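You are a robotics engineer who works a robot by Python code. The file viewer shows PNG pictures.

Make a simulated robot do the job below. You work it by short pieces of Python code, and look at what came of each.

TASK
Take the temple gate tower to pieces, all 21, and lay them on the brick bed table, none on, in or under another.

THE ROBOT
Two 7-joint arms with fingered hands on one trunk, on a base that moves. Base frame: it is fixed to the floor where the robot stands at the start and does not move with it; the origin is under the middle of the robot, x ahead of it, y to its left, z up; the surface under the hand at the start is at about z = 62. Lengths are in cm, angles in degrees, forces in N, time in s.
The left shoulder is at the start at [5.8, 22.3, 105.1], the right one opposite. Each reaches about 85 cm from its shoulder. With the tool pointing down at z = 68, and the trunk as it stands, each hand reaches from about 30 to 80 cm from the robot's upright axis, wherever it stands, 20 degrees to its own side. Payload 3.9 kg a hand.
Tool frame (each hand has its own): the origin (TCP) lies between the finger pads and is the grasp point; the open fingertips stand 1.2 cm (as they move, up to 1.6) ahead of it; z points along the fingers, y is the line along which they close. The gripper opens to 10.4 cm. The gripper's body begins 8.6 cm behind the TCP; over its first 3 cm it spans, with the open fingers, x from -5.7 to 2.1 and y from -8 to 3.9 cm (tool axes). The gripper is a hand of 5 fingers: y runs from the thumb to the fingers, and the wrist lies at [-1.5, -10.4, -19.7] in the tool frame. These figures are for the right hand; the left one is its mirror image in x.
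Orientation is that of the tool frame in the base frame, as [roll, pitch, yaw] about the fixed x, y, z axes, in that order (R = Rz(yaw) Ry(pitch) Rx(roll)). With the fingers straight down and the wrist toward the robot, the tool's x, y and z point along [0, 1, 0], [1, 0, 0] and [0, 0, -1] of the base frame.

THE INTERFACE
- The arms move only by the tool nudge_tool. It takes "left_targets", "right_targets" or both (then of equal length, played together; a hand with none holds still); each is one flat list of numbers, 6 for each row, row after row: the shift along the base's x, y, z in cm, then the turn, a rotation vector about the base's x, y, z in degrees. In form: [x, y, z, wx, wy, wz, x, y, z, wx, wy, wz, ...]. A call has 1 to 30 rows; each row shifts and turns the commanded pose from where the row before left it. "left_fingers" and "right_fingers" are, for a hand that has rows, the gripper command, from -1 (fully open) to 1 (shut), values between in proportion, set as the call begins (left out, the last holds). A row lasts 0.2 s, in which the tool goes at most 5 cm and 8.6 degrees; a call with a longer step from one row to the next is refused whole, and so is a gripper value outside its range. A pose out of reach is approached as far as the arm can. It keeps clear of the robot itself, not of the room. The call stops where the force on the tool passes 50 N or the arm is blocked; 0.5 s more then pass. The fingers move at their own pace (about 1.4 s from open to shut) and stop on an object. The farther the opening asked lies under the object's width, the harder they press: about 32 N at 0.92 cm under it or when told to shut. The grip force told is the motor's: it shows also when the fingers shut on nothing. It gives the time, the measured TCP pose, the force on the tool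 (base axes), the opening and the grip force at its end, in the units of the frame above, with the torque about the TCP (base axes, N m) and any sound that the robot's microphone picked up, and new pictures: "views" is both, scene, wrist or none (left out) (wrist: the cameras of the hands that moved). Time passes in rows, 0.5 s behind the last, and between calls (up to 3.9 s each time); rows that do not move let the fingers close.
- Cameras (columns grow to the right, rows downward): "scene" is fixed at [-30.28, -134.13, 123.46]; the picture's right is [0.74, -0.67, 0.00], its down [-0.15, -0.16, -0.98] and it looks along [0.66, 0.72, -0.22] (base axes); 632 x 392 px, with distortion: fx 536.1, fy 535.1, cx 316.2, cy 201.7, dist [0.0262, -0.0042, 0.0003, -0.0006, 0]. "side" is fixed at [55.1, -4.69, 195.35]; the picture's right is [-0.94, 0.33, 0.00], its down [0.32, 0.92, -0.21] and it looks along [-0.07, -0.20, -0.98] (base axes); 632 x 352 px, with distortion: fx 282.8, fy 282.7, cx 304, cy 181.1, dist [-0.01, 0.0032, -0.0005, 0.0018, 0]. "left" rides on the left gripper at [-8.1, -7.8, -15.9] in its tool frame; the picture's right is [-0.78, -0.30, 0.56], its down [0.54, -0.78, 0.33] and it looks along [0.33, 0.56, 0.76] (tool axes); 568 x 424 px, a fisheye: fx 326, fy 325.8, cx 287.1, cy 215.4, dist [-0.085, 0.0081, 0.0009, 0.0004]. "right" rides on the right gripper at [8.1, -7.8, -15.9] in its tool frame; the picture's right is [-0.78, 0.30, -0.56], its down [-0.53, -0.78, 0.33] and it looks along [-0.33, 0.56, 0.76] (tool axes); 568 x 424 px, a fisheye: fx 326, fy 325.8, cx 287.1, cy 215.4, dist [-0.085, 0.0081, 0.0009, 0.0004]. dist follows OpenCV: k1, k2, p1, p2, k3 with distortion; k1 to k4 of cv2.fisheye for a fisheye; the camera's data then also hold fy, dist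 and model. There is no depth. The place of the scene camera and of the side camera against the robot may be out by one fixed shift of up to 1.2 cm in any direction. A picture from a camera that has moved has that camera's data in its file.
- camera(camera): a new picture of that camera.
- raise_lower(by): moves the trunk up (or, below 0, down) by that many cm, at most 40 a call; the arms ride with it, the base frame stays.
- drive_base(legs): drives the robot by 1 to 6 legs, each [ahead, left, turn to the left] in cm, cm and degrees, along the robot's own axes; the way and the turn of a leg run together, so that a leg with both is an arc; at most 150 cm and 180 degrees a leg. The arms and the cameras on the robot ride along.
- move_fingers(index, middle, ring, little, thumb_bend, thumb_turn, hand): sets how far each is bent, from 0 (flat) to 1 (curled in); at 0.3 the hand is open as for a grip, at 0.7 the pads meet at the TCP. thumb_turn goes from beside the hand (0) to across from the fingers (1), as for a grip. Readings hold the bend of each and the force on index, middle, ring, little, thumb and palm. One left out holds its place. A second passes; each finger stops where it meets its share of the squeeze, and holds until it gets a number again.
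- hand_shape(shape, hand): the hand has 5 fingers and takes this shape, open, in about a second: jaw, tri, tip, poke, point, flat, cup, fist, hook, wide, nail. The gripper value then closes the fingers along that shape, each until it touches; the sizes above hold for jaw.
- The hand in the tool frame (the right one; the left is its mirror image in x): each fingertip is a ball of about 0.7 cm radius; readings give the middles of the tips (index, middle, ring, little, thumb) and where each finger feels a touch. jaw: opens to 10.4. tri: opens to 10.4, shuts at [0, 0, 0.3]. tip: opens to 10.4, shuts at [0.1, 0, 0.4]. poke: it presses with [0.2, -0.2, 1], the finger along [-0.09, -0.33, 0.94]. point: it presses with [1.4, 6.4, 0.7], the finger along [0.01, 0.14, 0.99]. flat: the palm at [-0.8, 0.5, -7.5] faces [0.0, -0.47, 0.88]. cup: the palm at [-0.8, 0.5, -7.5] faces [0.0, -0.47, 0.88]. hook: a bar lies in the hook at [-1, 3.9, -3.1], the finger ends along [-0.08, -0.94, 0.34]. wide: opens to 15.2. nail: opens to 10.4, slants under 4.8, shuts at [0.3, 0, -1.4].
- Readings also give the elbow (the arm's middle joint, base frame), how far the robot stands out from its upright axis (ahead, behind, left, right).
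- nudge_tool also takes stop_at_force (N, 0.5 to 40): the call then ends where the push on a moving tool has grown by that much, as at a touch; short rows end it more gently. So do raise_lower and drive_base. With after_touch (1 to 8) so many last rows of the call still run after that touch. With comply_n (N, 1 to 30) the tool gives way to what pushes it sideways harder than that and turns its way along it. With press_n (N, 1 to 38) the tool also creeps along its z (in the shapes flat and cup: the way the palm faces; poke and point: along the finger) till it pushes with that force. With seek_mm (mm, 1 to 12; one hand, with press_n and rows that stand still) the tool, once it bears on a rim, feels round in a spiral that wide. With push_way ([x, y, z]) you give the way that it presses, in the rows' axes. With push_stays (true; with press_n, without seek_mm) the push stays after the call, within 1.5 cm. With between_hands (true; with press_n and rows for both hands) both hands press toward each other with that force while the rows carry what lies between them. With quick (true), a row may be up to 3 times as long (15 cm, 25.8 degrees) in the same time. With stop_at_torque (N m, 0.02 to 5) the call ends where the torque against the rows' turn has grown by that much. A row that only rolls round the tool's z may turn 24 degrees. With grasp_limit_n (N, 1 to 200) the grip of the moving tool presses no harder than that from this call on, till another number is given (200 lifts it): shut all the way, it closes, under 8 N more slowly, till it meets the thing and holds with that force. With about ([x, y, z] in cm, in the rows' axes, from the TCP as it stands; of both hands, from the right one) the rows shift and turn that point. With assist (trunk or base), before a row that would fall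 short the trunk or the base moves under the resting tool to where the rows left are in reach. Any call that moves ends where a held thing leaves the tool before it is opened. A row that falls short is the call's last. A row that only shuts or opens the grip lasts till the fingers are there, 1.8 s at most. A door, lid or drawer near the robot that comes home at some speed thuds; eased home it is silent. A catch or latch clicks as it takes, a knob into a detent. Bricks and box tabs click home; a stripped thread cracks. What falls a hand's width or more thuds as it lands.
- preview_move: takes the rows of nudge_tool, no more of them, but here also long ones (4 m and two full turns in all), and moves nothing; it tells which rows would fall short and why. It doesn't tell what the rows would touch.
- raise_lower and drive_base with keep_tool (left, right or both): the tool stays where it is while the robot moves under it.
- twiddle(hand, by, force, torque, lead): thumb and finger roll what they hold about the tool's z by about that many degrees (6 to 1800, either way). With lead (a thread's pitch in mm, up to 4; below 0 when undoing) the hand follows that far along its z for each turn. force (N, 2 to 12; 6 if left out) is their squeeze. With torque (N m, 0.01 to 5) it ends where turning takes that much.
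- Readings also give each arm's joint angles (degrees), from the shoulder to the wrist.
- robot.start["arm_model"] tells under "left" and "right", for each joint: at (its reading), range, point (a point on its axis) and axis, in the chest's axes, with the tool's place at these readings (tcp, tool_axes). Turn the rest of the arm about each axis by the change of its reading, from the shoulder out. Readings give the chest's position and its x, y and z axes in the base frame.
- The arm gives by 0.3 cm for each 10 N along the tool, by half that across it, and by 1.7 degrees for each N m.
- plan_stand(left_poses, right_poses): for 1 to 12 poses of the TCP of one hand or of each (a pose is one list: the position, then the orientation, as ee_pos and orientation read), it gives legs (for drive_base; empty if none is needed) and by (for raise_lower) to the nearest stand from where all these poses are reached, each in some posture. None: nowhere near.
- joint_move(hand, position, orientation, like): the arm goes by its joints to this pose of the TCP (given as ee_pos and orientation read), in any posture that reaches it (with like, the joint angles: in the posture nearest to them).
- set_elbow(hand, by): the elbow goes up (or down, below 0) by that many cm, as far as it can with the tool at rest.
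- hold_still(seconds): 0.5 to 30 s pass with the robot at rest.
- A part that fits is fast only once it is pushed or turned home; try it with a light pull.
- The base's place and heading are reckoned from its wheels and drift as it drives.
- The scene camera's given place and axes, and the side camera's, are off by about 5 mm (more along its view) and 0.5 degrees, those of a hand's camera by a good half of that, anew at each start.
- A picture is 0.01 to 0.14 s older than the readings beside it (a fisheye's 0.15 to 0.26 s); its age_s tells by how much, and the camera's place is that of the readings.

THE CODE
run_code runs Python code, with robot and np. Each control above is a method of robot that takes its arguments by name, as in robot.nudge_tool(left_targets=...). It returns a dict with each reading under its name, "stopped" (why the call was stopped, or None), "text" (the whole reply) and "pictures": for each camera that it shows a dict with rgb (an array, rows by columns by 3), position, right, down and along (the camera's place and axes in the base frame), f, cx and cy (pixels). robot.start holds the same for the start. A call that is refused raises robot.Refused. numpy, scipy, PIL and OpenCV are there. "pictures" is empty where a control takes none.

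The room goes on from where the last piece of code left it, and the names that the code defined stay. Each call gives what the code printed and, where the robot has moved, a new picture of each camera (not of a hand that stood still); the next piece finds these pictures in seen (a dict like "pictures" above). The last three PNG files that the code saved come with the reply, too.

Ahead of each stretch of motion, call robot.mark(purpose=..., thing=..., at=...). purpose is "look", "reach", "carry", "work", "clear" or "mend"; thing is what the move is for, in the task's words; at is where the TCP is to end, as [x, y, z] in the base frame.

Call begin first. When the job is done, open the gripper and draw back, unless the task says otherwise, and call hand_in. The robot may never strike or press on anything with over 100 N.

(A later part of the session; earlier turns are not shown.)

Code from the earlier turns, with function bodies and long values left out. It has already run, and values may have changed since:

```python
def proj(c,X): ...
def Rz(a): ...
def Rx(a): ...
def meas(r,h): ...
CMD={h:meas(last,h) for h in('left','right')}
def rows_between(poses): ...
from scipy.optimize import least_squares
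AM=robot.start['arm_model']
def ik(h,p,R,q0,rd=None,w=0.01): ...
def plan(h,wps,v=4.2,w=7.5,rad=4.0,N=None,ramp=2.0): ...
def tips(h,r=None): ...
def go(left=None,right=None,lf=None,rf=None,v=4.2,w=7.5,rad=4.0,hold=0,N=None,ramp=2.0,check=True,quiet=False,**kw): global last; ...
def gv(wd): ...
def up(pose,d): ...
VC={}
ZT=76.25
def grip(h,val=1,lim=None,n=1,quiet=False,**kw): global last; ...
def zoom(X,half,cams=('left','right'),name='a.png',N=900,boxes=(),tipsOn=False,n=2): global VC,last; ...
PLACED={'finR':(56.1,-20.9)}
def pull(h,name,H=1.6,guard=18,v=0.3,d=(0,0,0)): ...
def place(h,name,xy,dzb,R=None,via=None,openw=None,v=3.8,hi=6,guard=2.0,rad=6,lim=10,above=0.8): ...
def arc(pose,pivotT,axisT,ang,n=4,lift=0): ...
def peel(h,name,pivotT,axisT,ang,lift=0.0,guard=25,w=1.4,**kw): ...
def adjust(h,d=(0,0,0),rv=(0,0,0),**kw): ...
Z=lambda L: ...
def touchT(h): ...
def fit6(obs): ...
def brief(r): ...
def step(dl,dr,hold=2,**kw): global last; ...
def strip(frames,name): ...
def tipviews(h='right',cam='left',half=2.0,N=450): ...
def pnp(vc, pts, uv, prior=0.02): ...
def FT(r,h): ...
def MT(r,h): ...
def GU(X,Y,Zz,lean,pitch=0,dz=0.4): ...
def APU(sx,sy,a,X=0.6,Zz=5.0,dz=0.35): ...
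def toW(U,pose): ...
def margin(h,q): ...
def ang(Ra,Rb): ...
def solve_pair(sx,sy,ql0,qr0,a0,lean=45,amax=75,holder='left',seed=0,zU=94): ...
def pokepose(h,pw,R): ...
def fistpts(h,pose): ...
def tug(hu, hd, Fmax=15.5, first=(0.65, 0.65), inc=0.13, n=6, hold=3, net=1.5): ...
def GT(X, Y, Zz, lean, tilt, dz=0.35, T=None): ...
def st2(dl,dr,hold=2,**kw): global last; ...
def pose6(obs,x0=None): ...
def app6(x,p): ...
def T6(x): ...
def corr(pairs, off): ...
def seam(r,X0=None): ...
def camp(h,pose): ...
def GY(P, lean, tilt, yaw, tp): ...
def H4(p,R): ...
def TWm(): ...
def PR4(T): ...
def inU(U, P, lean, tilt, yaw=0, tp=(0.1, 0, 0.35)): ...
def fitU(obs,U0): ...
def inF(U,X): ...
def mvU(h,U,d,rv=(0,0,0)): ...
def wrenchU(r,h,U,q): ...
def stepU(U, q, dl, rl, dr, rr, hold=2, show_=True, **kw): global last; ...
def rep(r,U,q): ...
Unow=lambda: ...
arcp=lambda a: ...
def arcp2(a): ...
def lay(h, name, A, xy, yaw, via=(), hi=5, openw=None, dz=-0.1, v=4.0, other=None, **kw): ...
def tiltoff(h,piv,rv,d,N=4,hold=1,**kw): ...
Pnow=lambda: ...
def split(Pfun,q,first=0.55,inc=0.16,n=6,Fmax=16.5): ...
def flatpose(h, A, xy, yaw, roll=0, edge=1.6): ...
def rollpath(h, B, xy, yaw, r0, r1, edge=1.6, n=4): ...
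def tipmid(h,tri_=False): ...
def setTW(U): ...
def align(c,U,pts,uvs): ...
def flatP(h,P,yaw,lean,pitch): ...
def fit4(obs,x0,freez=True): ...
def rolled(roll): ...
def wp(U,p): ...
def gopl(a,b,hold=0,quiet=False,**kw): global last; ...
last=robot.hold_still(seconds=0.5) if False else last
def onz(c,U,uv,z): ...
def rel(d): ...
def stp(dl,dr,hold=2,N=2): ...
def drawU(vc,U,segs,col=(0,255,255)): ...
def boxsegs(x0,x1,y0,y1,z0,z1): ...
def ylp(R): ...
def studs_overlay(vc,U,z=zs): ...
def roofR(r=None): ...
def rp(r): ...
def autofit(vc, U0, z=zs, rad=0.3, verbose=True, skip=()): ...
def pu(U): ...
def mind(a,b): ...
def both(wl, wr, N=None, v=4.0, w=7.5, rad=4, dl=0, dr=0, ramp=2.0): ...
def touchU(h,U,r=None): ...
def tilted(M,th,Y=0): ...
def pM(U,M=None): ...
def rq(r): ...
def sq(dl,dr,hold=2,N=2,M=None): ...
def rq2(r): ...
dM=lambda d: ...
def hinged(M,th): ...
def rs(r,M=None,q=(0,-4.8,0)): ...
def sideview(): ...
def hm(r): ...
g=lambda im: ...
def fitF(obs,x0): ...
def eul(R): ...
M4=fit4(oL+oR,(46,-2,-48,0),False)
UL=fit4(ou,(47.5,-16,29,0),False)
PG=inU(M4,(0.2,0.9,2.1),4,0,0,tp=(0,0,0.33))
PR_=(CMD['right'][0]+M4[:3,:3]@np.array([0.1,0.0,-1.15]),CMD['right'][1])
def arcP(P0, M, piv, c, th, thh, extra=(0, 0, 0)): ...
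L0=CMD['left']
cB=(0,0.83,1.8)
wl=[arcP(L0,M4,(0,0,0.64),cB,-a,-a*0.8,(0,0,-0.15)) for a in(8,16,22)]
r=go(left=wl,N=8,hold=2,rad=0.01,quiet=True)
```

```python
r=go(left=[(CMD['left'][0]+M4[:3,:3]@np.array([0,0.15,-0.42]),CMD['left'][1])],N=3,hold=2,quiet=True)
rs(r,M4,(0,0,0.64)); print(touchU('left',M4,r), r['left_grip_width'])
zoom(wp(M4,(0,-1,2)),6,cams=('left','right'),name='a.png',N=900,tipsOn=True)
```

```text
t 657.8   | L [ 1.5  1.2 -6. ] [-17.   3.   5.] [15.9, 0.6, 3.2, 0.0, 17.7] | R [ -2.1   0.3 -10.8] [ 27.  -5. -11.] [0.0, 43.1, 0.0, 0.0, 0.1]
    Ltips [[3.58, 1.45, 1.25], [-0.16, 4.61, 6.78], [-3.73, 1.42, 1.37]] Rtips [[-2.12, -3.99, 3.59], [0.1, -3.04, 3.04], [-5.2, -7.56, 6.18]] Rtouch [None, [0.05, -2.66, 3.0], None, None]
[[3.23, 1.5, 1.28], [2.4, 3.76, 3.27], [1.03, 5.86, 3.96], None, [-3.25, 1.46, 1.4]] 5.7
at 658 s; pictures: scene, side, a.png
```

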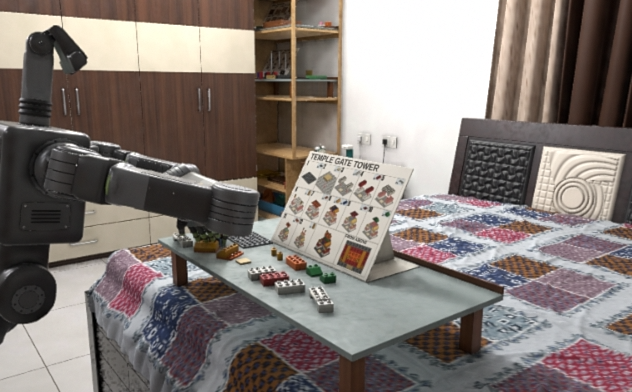

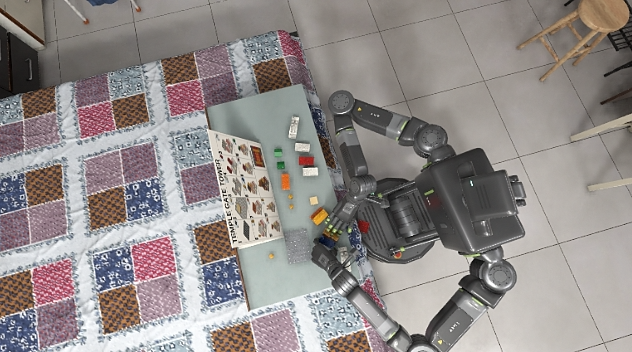

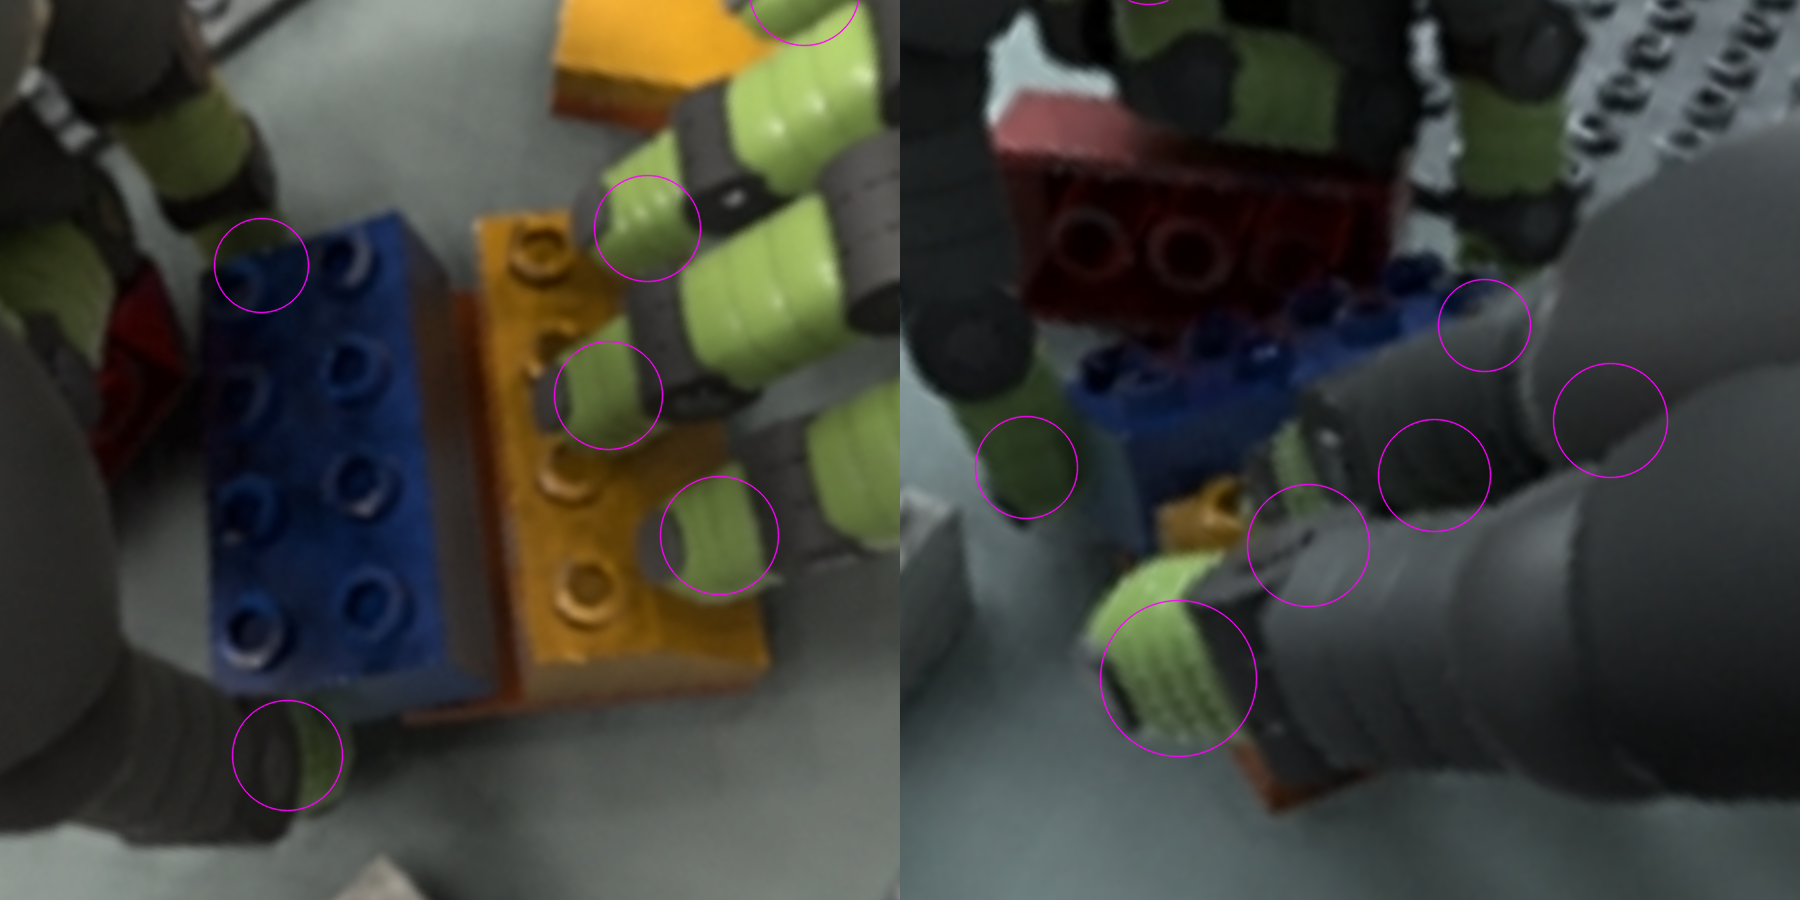

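```python
Pl=CMD['left']
robot.mark(purpose='carry',thing='blue brick of the roof',at=[float(x) for x in Pl[0]+[0,0,3]])
r=go(left=[up(Pl,1.0),up(Pl,3.0)],N=6,hold=1,rad=0.01,quiet=True,grasp_limit_n=12,lf=1)
rs(r,M4,(0,0,0.64)); print(touchU('left',M4,r), r['left_grip_width'])
zoom(wp(M4,(0,0,3)),6,cams=('left','right'),name='a.png',N=900,tipsOn=True)
```

```text
t 659.8   | L [-0.3 -0.8 -0.2] [ 3. -2. -1.] [11.6, 0.0, 0.1, 0.0, 11.6] | R [ -1.1   1.5 -11.6] [34. -3. -0.] [0.1, 38.0, 0.0, 0.0, 0.0]
    Ltips [[3.81, 1.34, 3.95], [0.04, 4.58, 9.45], [-3.47, 1.5, 4.05]] Rtips [[-2.1, -3.97, 3.58], [0.12, -3.02, 3.02], [-5.17, -7.53, 6.17]] Rtouch [None, [0.11, -2.68, 2.95], None, None]
[[3.35, 1.51, 3.86], None, None, None, [-2.97, 1.55, 4.04]] 5.75
at 660 s; pictures: scene, left, side, a.png
```

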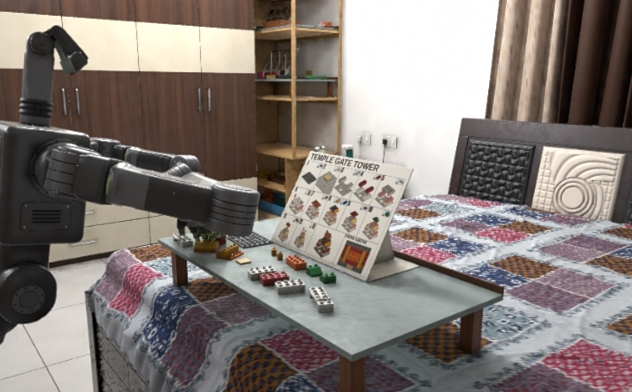

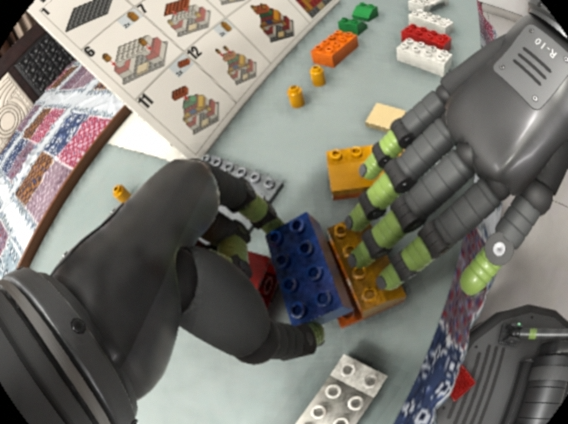

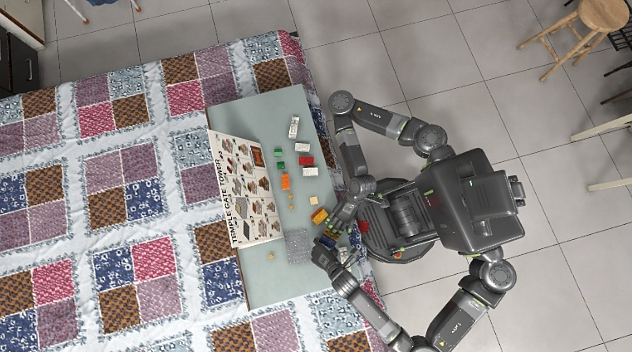

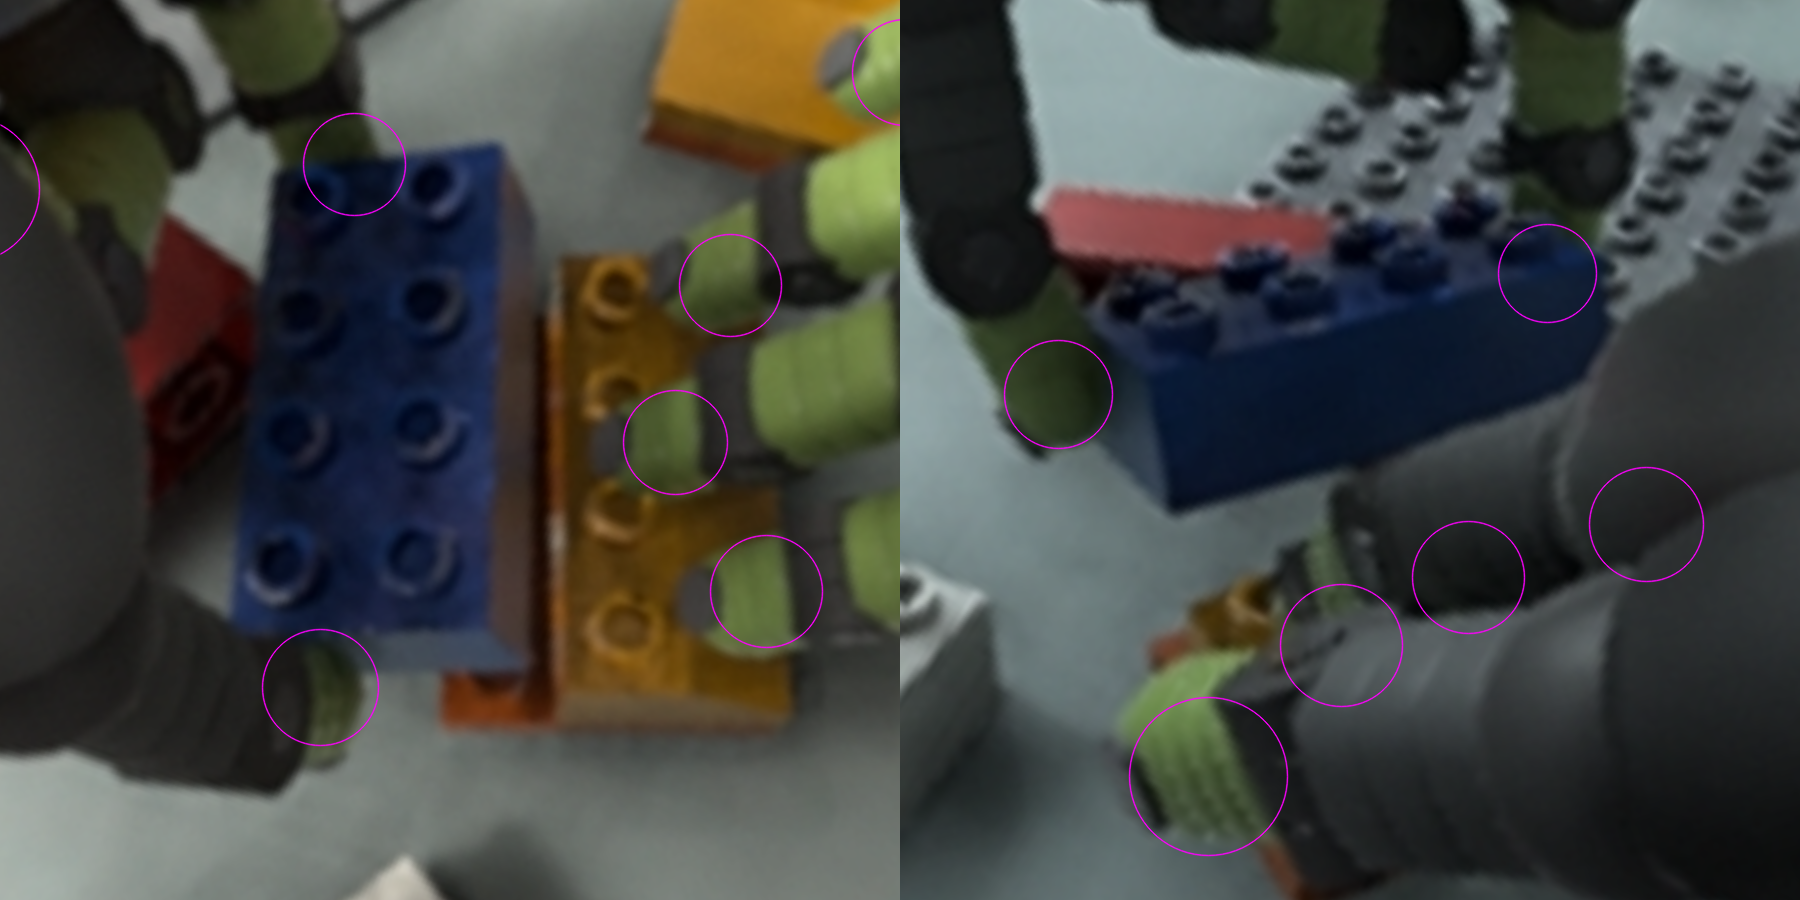

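```python
vl,vr=VC['left'],VC['right']
obs=[(vl,(x,y,2.35),uv) for (x,y),uv in {(2.4,.8):(313,197),(2.4,-.8):(437,183),(.8,.8):(305,313),(.8,-.8):(432,302),(-.8,.8):(295,435),(-.8,-.8):(425,428),(-2.4,.8):(283,562),(-2.4,-.8):(418,558)}.items()]
obs+=[(vl,(3.2,-1.6,1.92),(500,143)),(vl,(-3.2,-1.6,1.92),(487,632)),(vl,(-3.2,-1.6,0),(530,668)),(vr,(-3.2,-1.6,1.92),(255,372)),(vr,(-3.2,-1.6,0),(275,514))]
def fit6(obs,U0):
    def f(x):
        T=U0@T6(x); return np.concatenate([proj(c,wp(T,p))[0]-np.array(uv) for c,p,uv in obs])
    s=least_squares(f,np.zeros(6)); print(' rms',np.sqrt(np.mean(s.fun**2)).round(1)); return U0@T6(s.x)
AB=fit6(obs,M4@T6([0,0.3,3.3,-24,0,0])); pM(AB,M4); print(touchU('left',AB))
zoom(np.array([52,-5,77.]),20,cams=('side',),name='b.png',N=1000,n=4)
zoom(wp(UL,(0,2.4,1.5)),6,cams=('left','scene'),name='a.png',N=900,n=3)
```

```text
 rms 6.4
[0.12 0.38 3.09] [-17.    0.6  -1.3]
[[3.2, 0.93, 1.12], None, None, None, [-3.12, 0.79, 1.2]]
at 660 s; pictures: b.png, a.png
```

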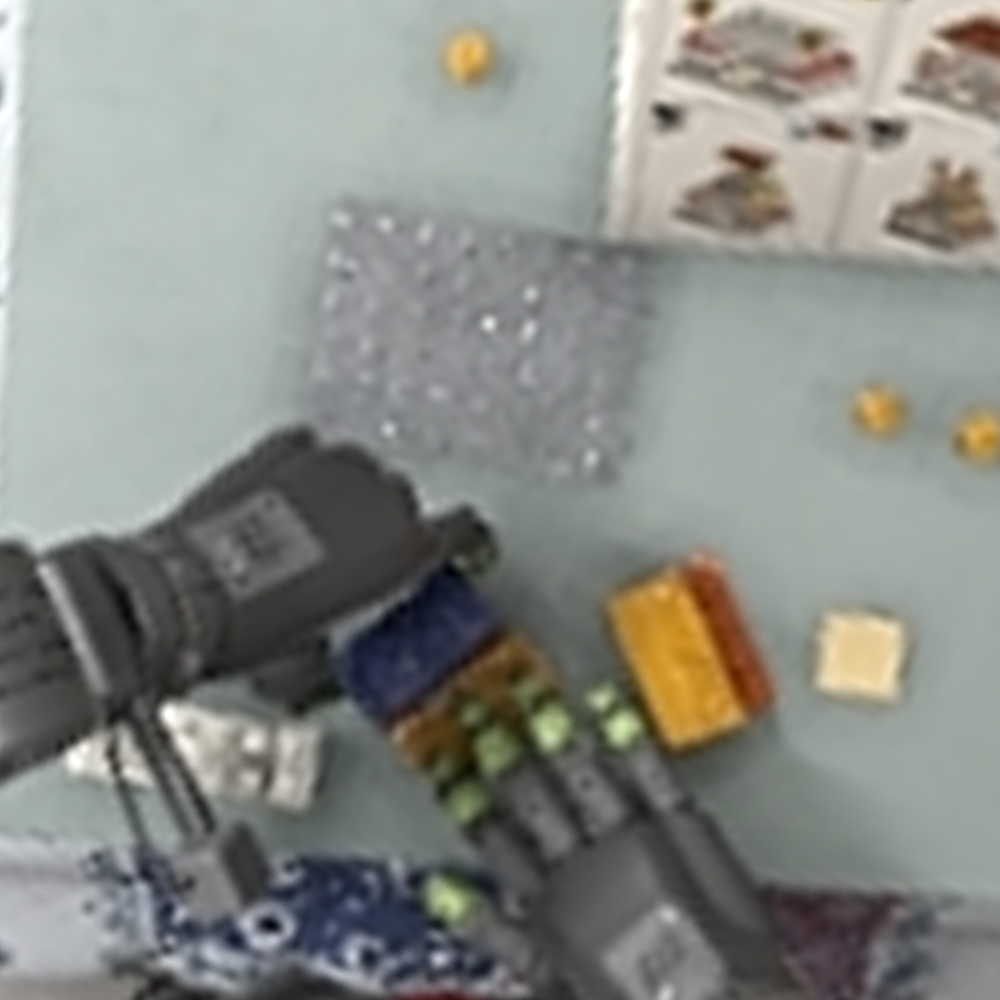

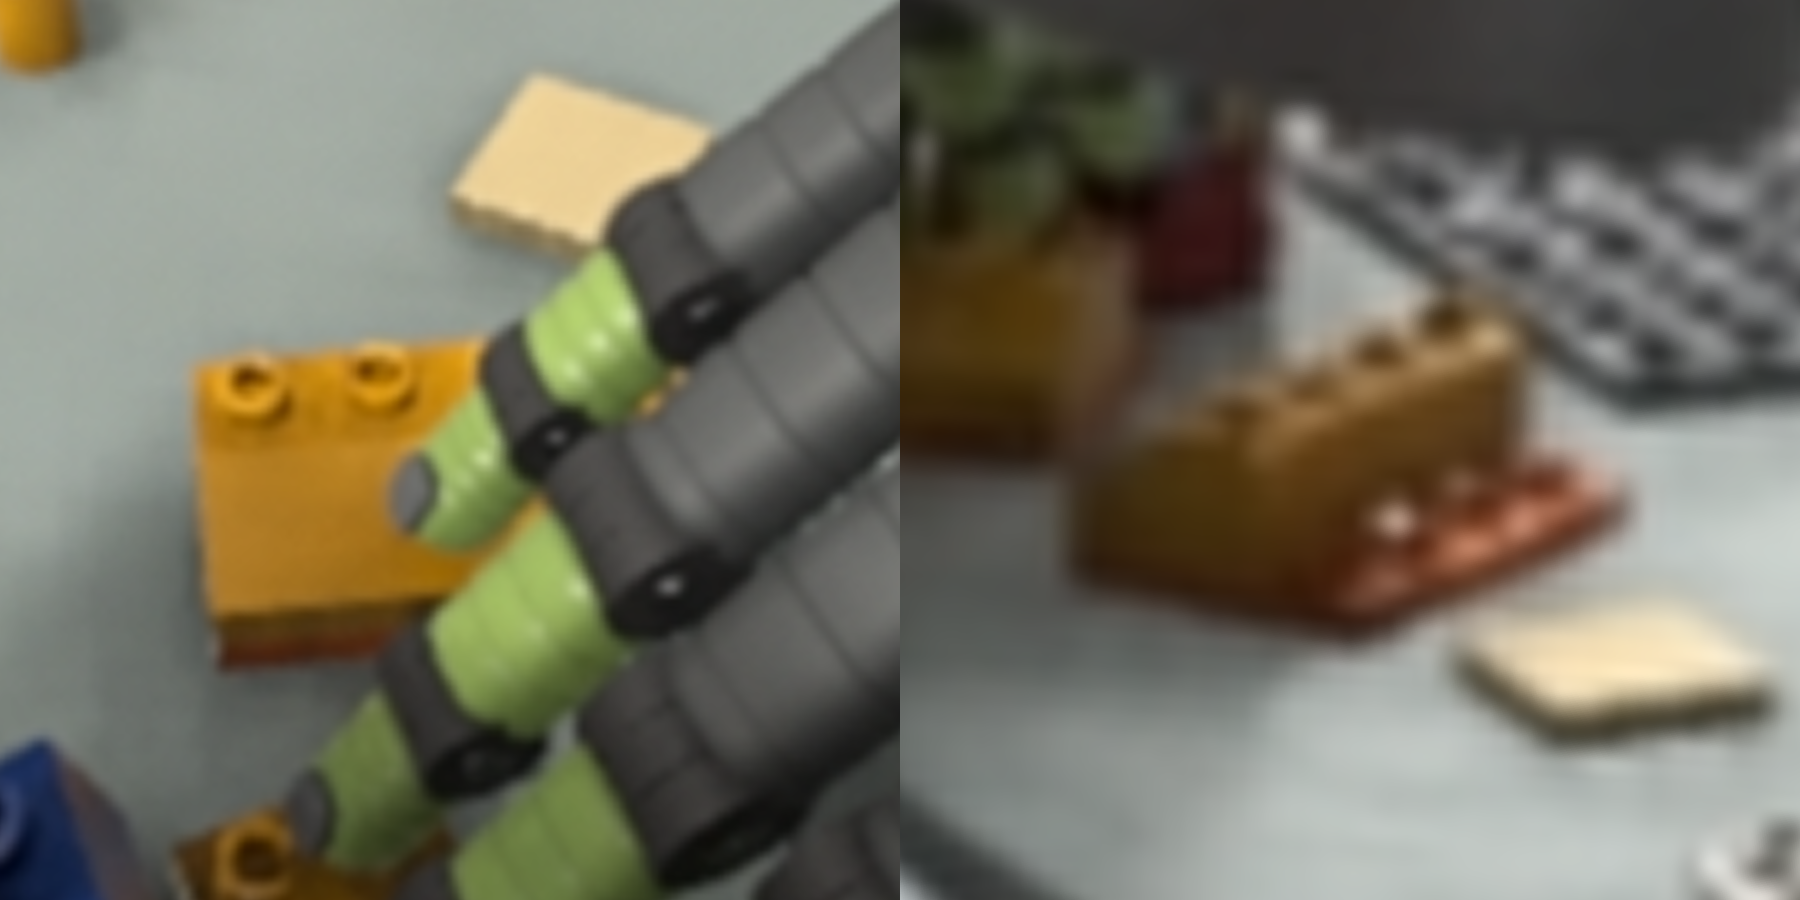

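```python
vl=VC['left']
UL=fit4([(vl,(2.4,2.4,2.99),(252,385)),(vl,(0.8,2.4,2.99),(380,372)),(vl,(3.2,1.6,2.56),(193,365)),(vl,(3.2,4.8,0),(220,670))],(48,-15.5,25,0),False)
print(last['left_joints'] if 'left_joints' in last else [k for k in last.keys()])
print(inF(M4,tips('right')).round(2), inF(M4,tips('left')).round(2))
```

```text
fit [ 48.21 -15.59  23.89   0.  ] rms 2.2
['stopped', 'text', 't', 'left_ee_pos', 'left_orientation', 'left_wrist_force', 'left_moment', 'left_grip_width', 'left_gripper_force', 'left_shape', 'left_bend', 'left_finger forces', 'left_fingertips', 'left_touch', 'left_joint angles', 'left_elbow', 'right_ee_pos', 'right_orientation', 'right_wrist_force', 'right_moment', 'right_grip_width', 'right_gripper_force', 'right_shape', 'right_bend', 'right_finger forces', 'right_fingertips', 'right_touch', 'right_joint angles', 'right_elbow', "left joints allow a turn about the tool's z of", 'trunk travel left (down, up)', 'robot x, y, heading', 'stands out', 'chest position', 'chest axes', 'stops so far', 'pictures']
[[-2.1  -3.97  3.58]
 [ 0.12 -3.02  3.02]
 [ 2.16 -3.75  3.65]
 [ 4.42 -5.89  5.31]
 [-5.17 -7.53  6.17]] [[ 3.81  1.34  3.95]
 [ 0.04  4.58  9.45]
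 [-0.2   6.35  9.56]
 [-0.29  7.66  9.6 ]
 [-3.47  1.5   4.05]]
at 660 s; pictures: none, as the robot has not moved
```

```python
def marg(h,P,q0=None):
    q0=last[h+'_joint angles'] if q0 is None else q0
    q,e=ik(h,P[0],P[1],q0); rg=np.array(AM[h]['range']); m=np.minimum(q-rg[:,0],rg[:,1]-q); return round(e,2),q.round().tolist(),int(m.argmin())+1,round(m.min())
def UF(x,y,yaw): return H4(np.array([x,y,ZT]),Rz(yaw))
print('L pick',marg('left',inU(UL,(0,2.2,2.0),0,0)))
for (x,y,yw) in[(45.5,-15,-50),(46.5,-15.5,-50),(47,-15.5,-55),(46,-15,-45),(48,-15.5,-60)]:
    U=UF(x,y,yw); print((x,y,yw))
    for ln in(0,10,20): print('  L',ln,marg('left',inU(U,(0,2.2,2.0),ln,0)))
    for pt in(-10,-4,0): 
        P=flatP('right',wp(U,(0,0.4,1.5)),yw+90,2,pt); print('  R',pt,marg('right',P),round(np.linalg.norm(camp('right',P)-camp('left',inU(U,(0,2.2,2.0),4,0))),1))
```

```text
L pick (np.float64(0.04), [99.0, -13.0, -102.0, 81.0, 59.0, -96.0, 119.0], 2, 10)
(45.5, -15, -50)
  L 0 (np.float64(0.02), [93.0, 9.0, -95.0, 95.0, 57.0, -56.0, 46.0], 2, 32)
  L 10 (np.float64(0.02), [91.0, 12.0, -94.0, 93.0, 67.0, -49.0, 41.0], 2, 35)
  L 20 (np.float64(0.01), [90.0, 14.0, -93.0, 89.0, 80.0, -43.0, 33.0], 2, 37)
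  R -10 (np.float64(0.01), [81.0, 70.0, -85.0, 136.0, -118.0, 63.0, -150.0], 4, 8) 10.6
  R -4 (np.float64(0.02), [78.0, 74.0, -87.0, 137.0, -125.0, 54.0, -149.0], 4, 7) 12.5
  R 0 (np.float64(0.02), [76.0, 76.0, -89.0, 138.0, -131.0, 48.0, -148.0], 4, 6) 13.8
(46.5, -15.5, -50)
  L 0 (np.float64(0.02), [93.0, 8.0, -96.0, 92.0, 59.0, -55.0, 44.0], 2, 31)
  L 10 (np.float64(0.02), [92.0, 11.0, -94.0, 90.0, 69.0, -48.0, 39.0], 2, 34)
  L 20 (np.float64(0.01), [90.0, 13.0, -93.0, 86.0, 82.0, -43.0, 30.0], 2, 36)
  R -10 (np.float64(0.02), [81.0, 70.0, -85.0, 134.0, -116.0, 62.0, -153.0], 4, 10) 10.6
  R -4 (np.float64(0.02), [78.0, 74.0, -87.0, 135.0, -123.0, 53.0, -152.0], 4, 9) 12.5
  R 0 (np.float64(0.02), [76.0, 76.0, -88.0, 136.0, -129.0, 47.0, -150.0], 4, 8) 13.8
(47, -15.5, -55)
  L 0 (np.float64(0.02), [94.0, 8.0, -96.0, 90.0, 64.0, -51.0, 36.0], 2, 31)
  L 10 (np.float64(0.01), [93.0, 10.0, -95.0, 86.0, 76.0, -46.0, 28.0], 2, 33)
  L 20 (np.float64(0.01), [89.0, 11.0, -91.0, 81.0, 89.0, -44.0, 18.0], 2, 34)
  R -10 (np.float64(0.01), [81.0, 68.0, -85.0, 135.0, -120.0, 65.0, -144.0], 4, 9) 10.6
  R -4 (np.float64(0.01), [78.0, 72.0, -86.0, 137.0, -128.0, 57.0, -142.0], 4, 7) 12.5
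  R 0 (np.float64(0.02), [75.0, 74.0, -88.0, 137.0, -135.0, 51.0, -140.0], 4, 7) 13.8
(46, -15, -45)
  L 0 (np.float64(0.02), [92.0, 8.0, -95.0, 95.0, 54.0, -59.0, 52.0], 2, 31)
  L 10 (np.float64(0.02), [91.0, 12.0, -93.0, 94.0, 62.0, -52.0, 48.0], 2, 35)
  L 20 (np.float64(0.02), [89.0, 15.0, -92.0, 91.0, 73.0, -44.0, 42.0], 2, 38)
  R -10 (np.float64(0.02), [81.0, 71.0, -84.0, 133.0, -113.0, 61.0, -160.0], 4, 11) 10.6
  R -4 (np.float64(0.02), [79.0, 74.0, -87.0, 134.0, -118.0, 51.0, -160.0], 4, 10) 12.5
  R 0 (np.float64(0.03), [77.0, 77.0, -88.0, 134.0, -122.0, 44.0, -159.0], 4, 10) 13.8
(48, -15.5, -60)
  L 0 (np.float64(0.01), [95.0, 7.0, -97.0, 86.0, 71.0, -48.0, 26.0], 2, 30)
  L 10 (np.float64(0.01), [92.0, 9.0, -94.0, 81.0, 84.0, -46.0, 16.0], 2, 32)
  L 20 (np.float64(0.02), [88.0, 9.0, -88.0, 75.0, 95.0, -48.0, 6.0], 2, 32)
  R -10 (np.float64(0.01), [81.0, 65.0, -84.0, 135.0, -123.0, 68.0, -137.0], 4, 9) 10.6
  R -4 (np.float64(0.01), [77.0, 69.0, -86.0, 137.0, -132.0, 61.0, -135.0], 4, 7) 12.5
  R 0 (np.float64(0.01), [74.0, 71.0, -87.0, 138.0, -139.0, 56.0, -132.0], 4, 6) 13.8
at 660 s; pictures: none, as the robot has not moved
```

```python
def layP(h,A,xy,yaw): return PR4(H4(np.array([xy[0],xy[1],ZT]),Rz(yaw))@np.linalg.inv(np.linalg.inv(H4(*meas(last,h)))@A))
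PB=layP('left',AB,(58,7.5),-30); print(PB[0],ylp(PB[1]))
Pl=CMD['left']; Pr=CMD['right']
wl=[(Pl[0]+[0.8,0.8,3.0],Pl[1]),up(PB,5.5),up(PB,0.75)]
a=plan('left',wl,3.5,7.5,4,None,2.5); n=len(a)-1; print(n)
b=plan('right',[(Pr[0]+M4[:3,:3]@np.array([0,0.3,1.5]),Pr[1]),(Pr[0]+M4[:3,:3]@np.array([0,-0.5,4.5]),Pr[1])],1,7.5,0.5,n,2.0)
t=robot.preview_move(left_targets=rows_between(a),right_targets=rows_between(b))['text']; print(t[:200],mind(a,b))
print([round(x[0][2]-Pr[0][2],2) for x in b]); print([(x[0]-[0,0,ZT]).round(1).tolist() for x in a])
```

```text
[58.51  8.16 77.78] [-28.9   4.5   0.8]
9
every row is in reach
left fingertips at the last pose, as now bent (base frame): [[61.4, 6.6, 78.3], [58.8, 9.6, 84.4], [59.3, 11.2, 85.0], [59.8, 12.4, 85.4], [55.0, 10.1, 78.3]]
right fingertips at 19.21414939304152
[np.float64(0.0), np.float64(0.16), np.float64(0.65), np.float64(1.3), np.float64(1.95), np.float64(2.59), np.float64(3.23), np.float64(3.86), np.float64(4.34), np.float64(4.5)]
[[48.4, -1.9, 4.2], [48.6, -1.8, 4.8], [49.4, -0.9, 6.3], [51.0, 0.6, 7.1], [53.0, 2.7, 7.1], [55.3, 5.0, 7.1], [57.1, 6.8, 6.7], [58.3, 8.0, 4.9], [58.5, 8.2, 2.9], [58.5, 8.2, 2.3]]
at 660 s; pictures: scene, side
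```

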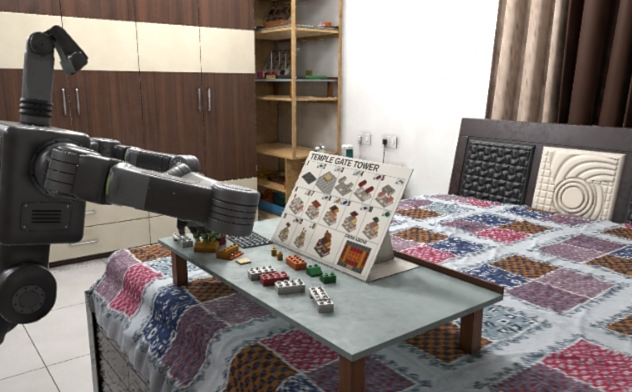

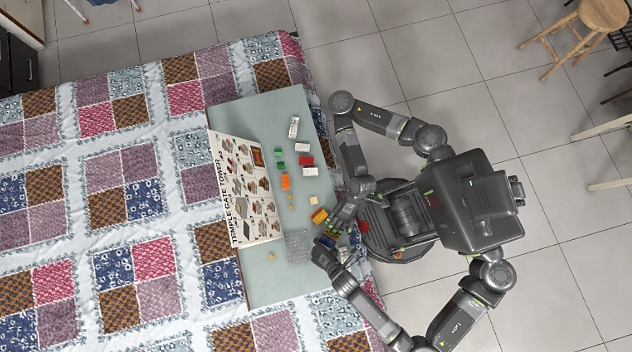

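```python
robot.mark(purpose='carry',thing='blue brick of the roof',at=[float(x) for x in PB[0]])
r=gopl(a,b,quiet=True)
e=meas(r,'left')[0]-CMD['left'][0]
r=go(left=[up(PB,-0.1-e[2])],N=3,hold=1,quiet=True)
print(r['left_wrist_force'],meas(r,'left')[0]-PB[0],r['left_finger forces'],r['right_finger forces'],r.get('heard'))
zoom(wp(M4,(0,-2.4,2)),7,cams=('right','scene'),name='a.png',N=800)
zoom(np.array([58,7.5,77.5]),6,cams=('left',),name='b.png',N=700)
```

```text
[-0.4, 0.0, 3.5] [-0.14  0.08 -0.01] [11.5, 0.0, 0.0, 0.0, 12.2, 0.1] [0.1, 0.0, 0.0, 0.0, 0.0, 0.0] None
at 663 s; pictures: scene, right, left, side, a.png, b.png
```

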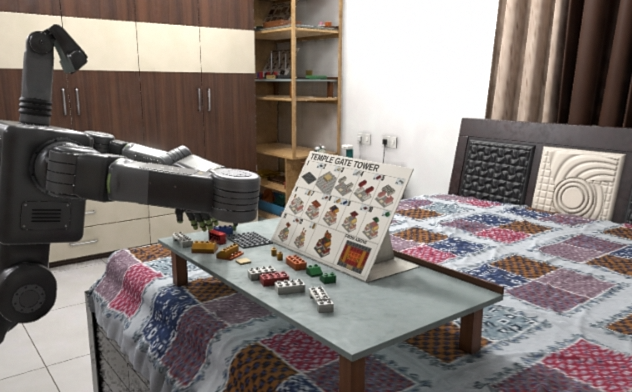

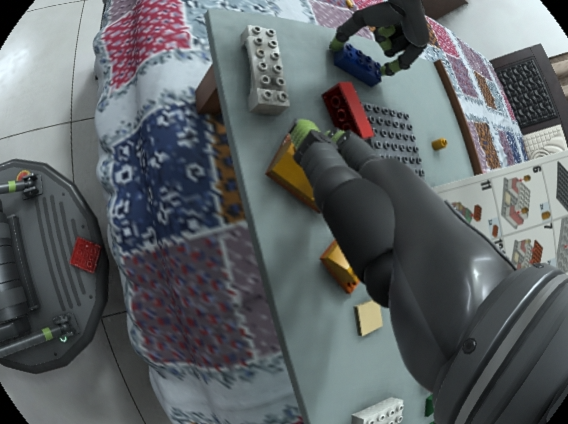

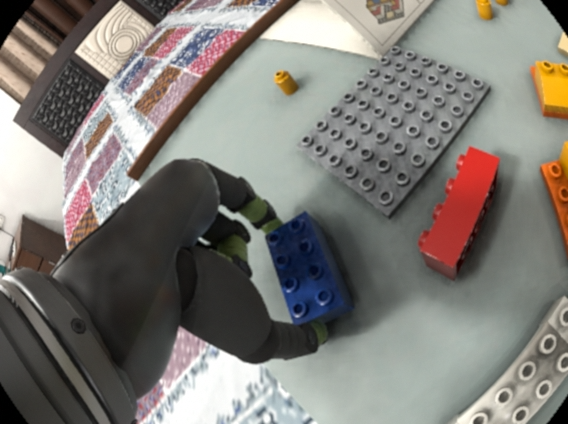

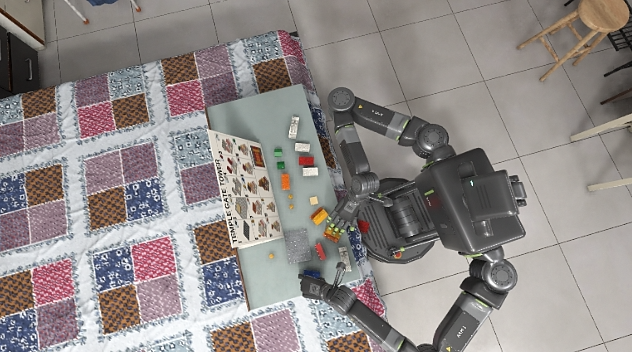

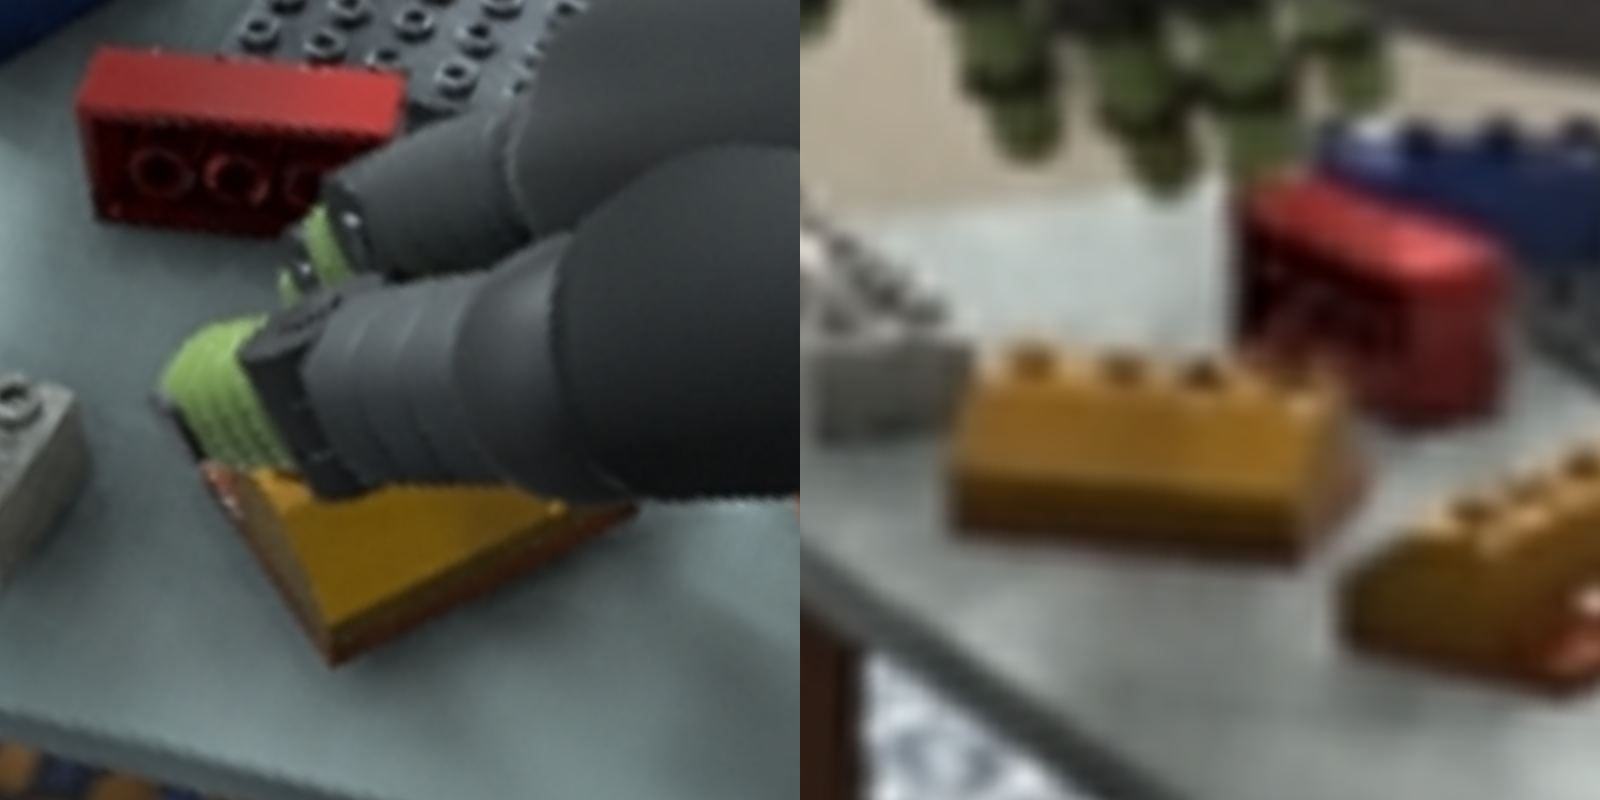

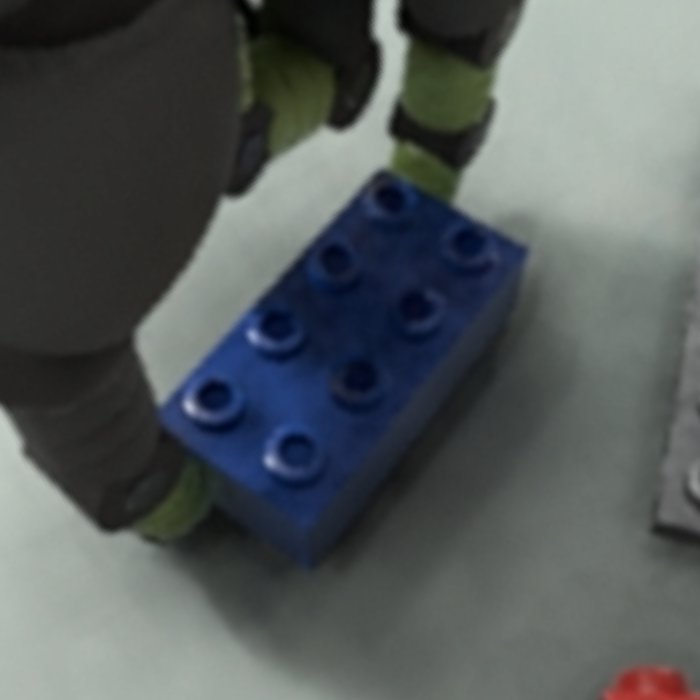

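```python
PLACED['blue']=(58,7.5)
UW=UF(46.5,-15.1,-50)
PGL=inU(UL,(0.1,2.25,2.0),4,0)
PRw=flatP('right',wp(UW,(0.8,-7.5,6.0)),40,2,-10)
Pl=CMD['left']
robot.mark(purpose='clear',thing='blue brick of the roof',at=[float(x) for x in Pl[0]+[0,0,5]])
grip('left',gv(7.7),quiet=True)
a,b,ok=both([up(Pl,6),up(PGL,6),up(PGL,1.8)],[up(CMD['right'],0.5),PRw],v=4.2,rad=4)
if ok:
    robot.mark(purpose='reach',thing='left yellow slope on its orange plate',at=[float(x) for x in PGL[0]])
    r=gopl(a,b,hold=1,quiet=True)
    print(inF(UL,tips('left')).round(2))
    zoom(wp(UL,(0,2.4,2)),6,cams=('left','right'),name='a.png',N=900,tipsOn=True)
```

```text
rows 12 cam gap 20.2 every row is in reach
left fingertips at the last pose, as now bent (base frame): [[51.4, -11.7, 80.1], [46.4, -12.5, 85.2], [45.5, -11.1, 85.9], [44.9, -10.1, 86.5], [43.0, -15.4, 80.2]]
right fingertips at the last pose, as now bent (base frame): [[39.1, -19.3, 82.7], [41.2, -20.4, 82.1], [42.0, -
[[ 4.39  2.42  3.73]
 [-0.52  3.7   8.79]
 [-0.74  5.4   9.55]
 [-0.86  6.58 10.02]
 [-4.76  2.47  3.83]]
at 668 s; pictures: scene, right, left, side, a.png
```

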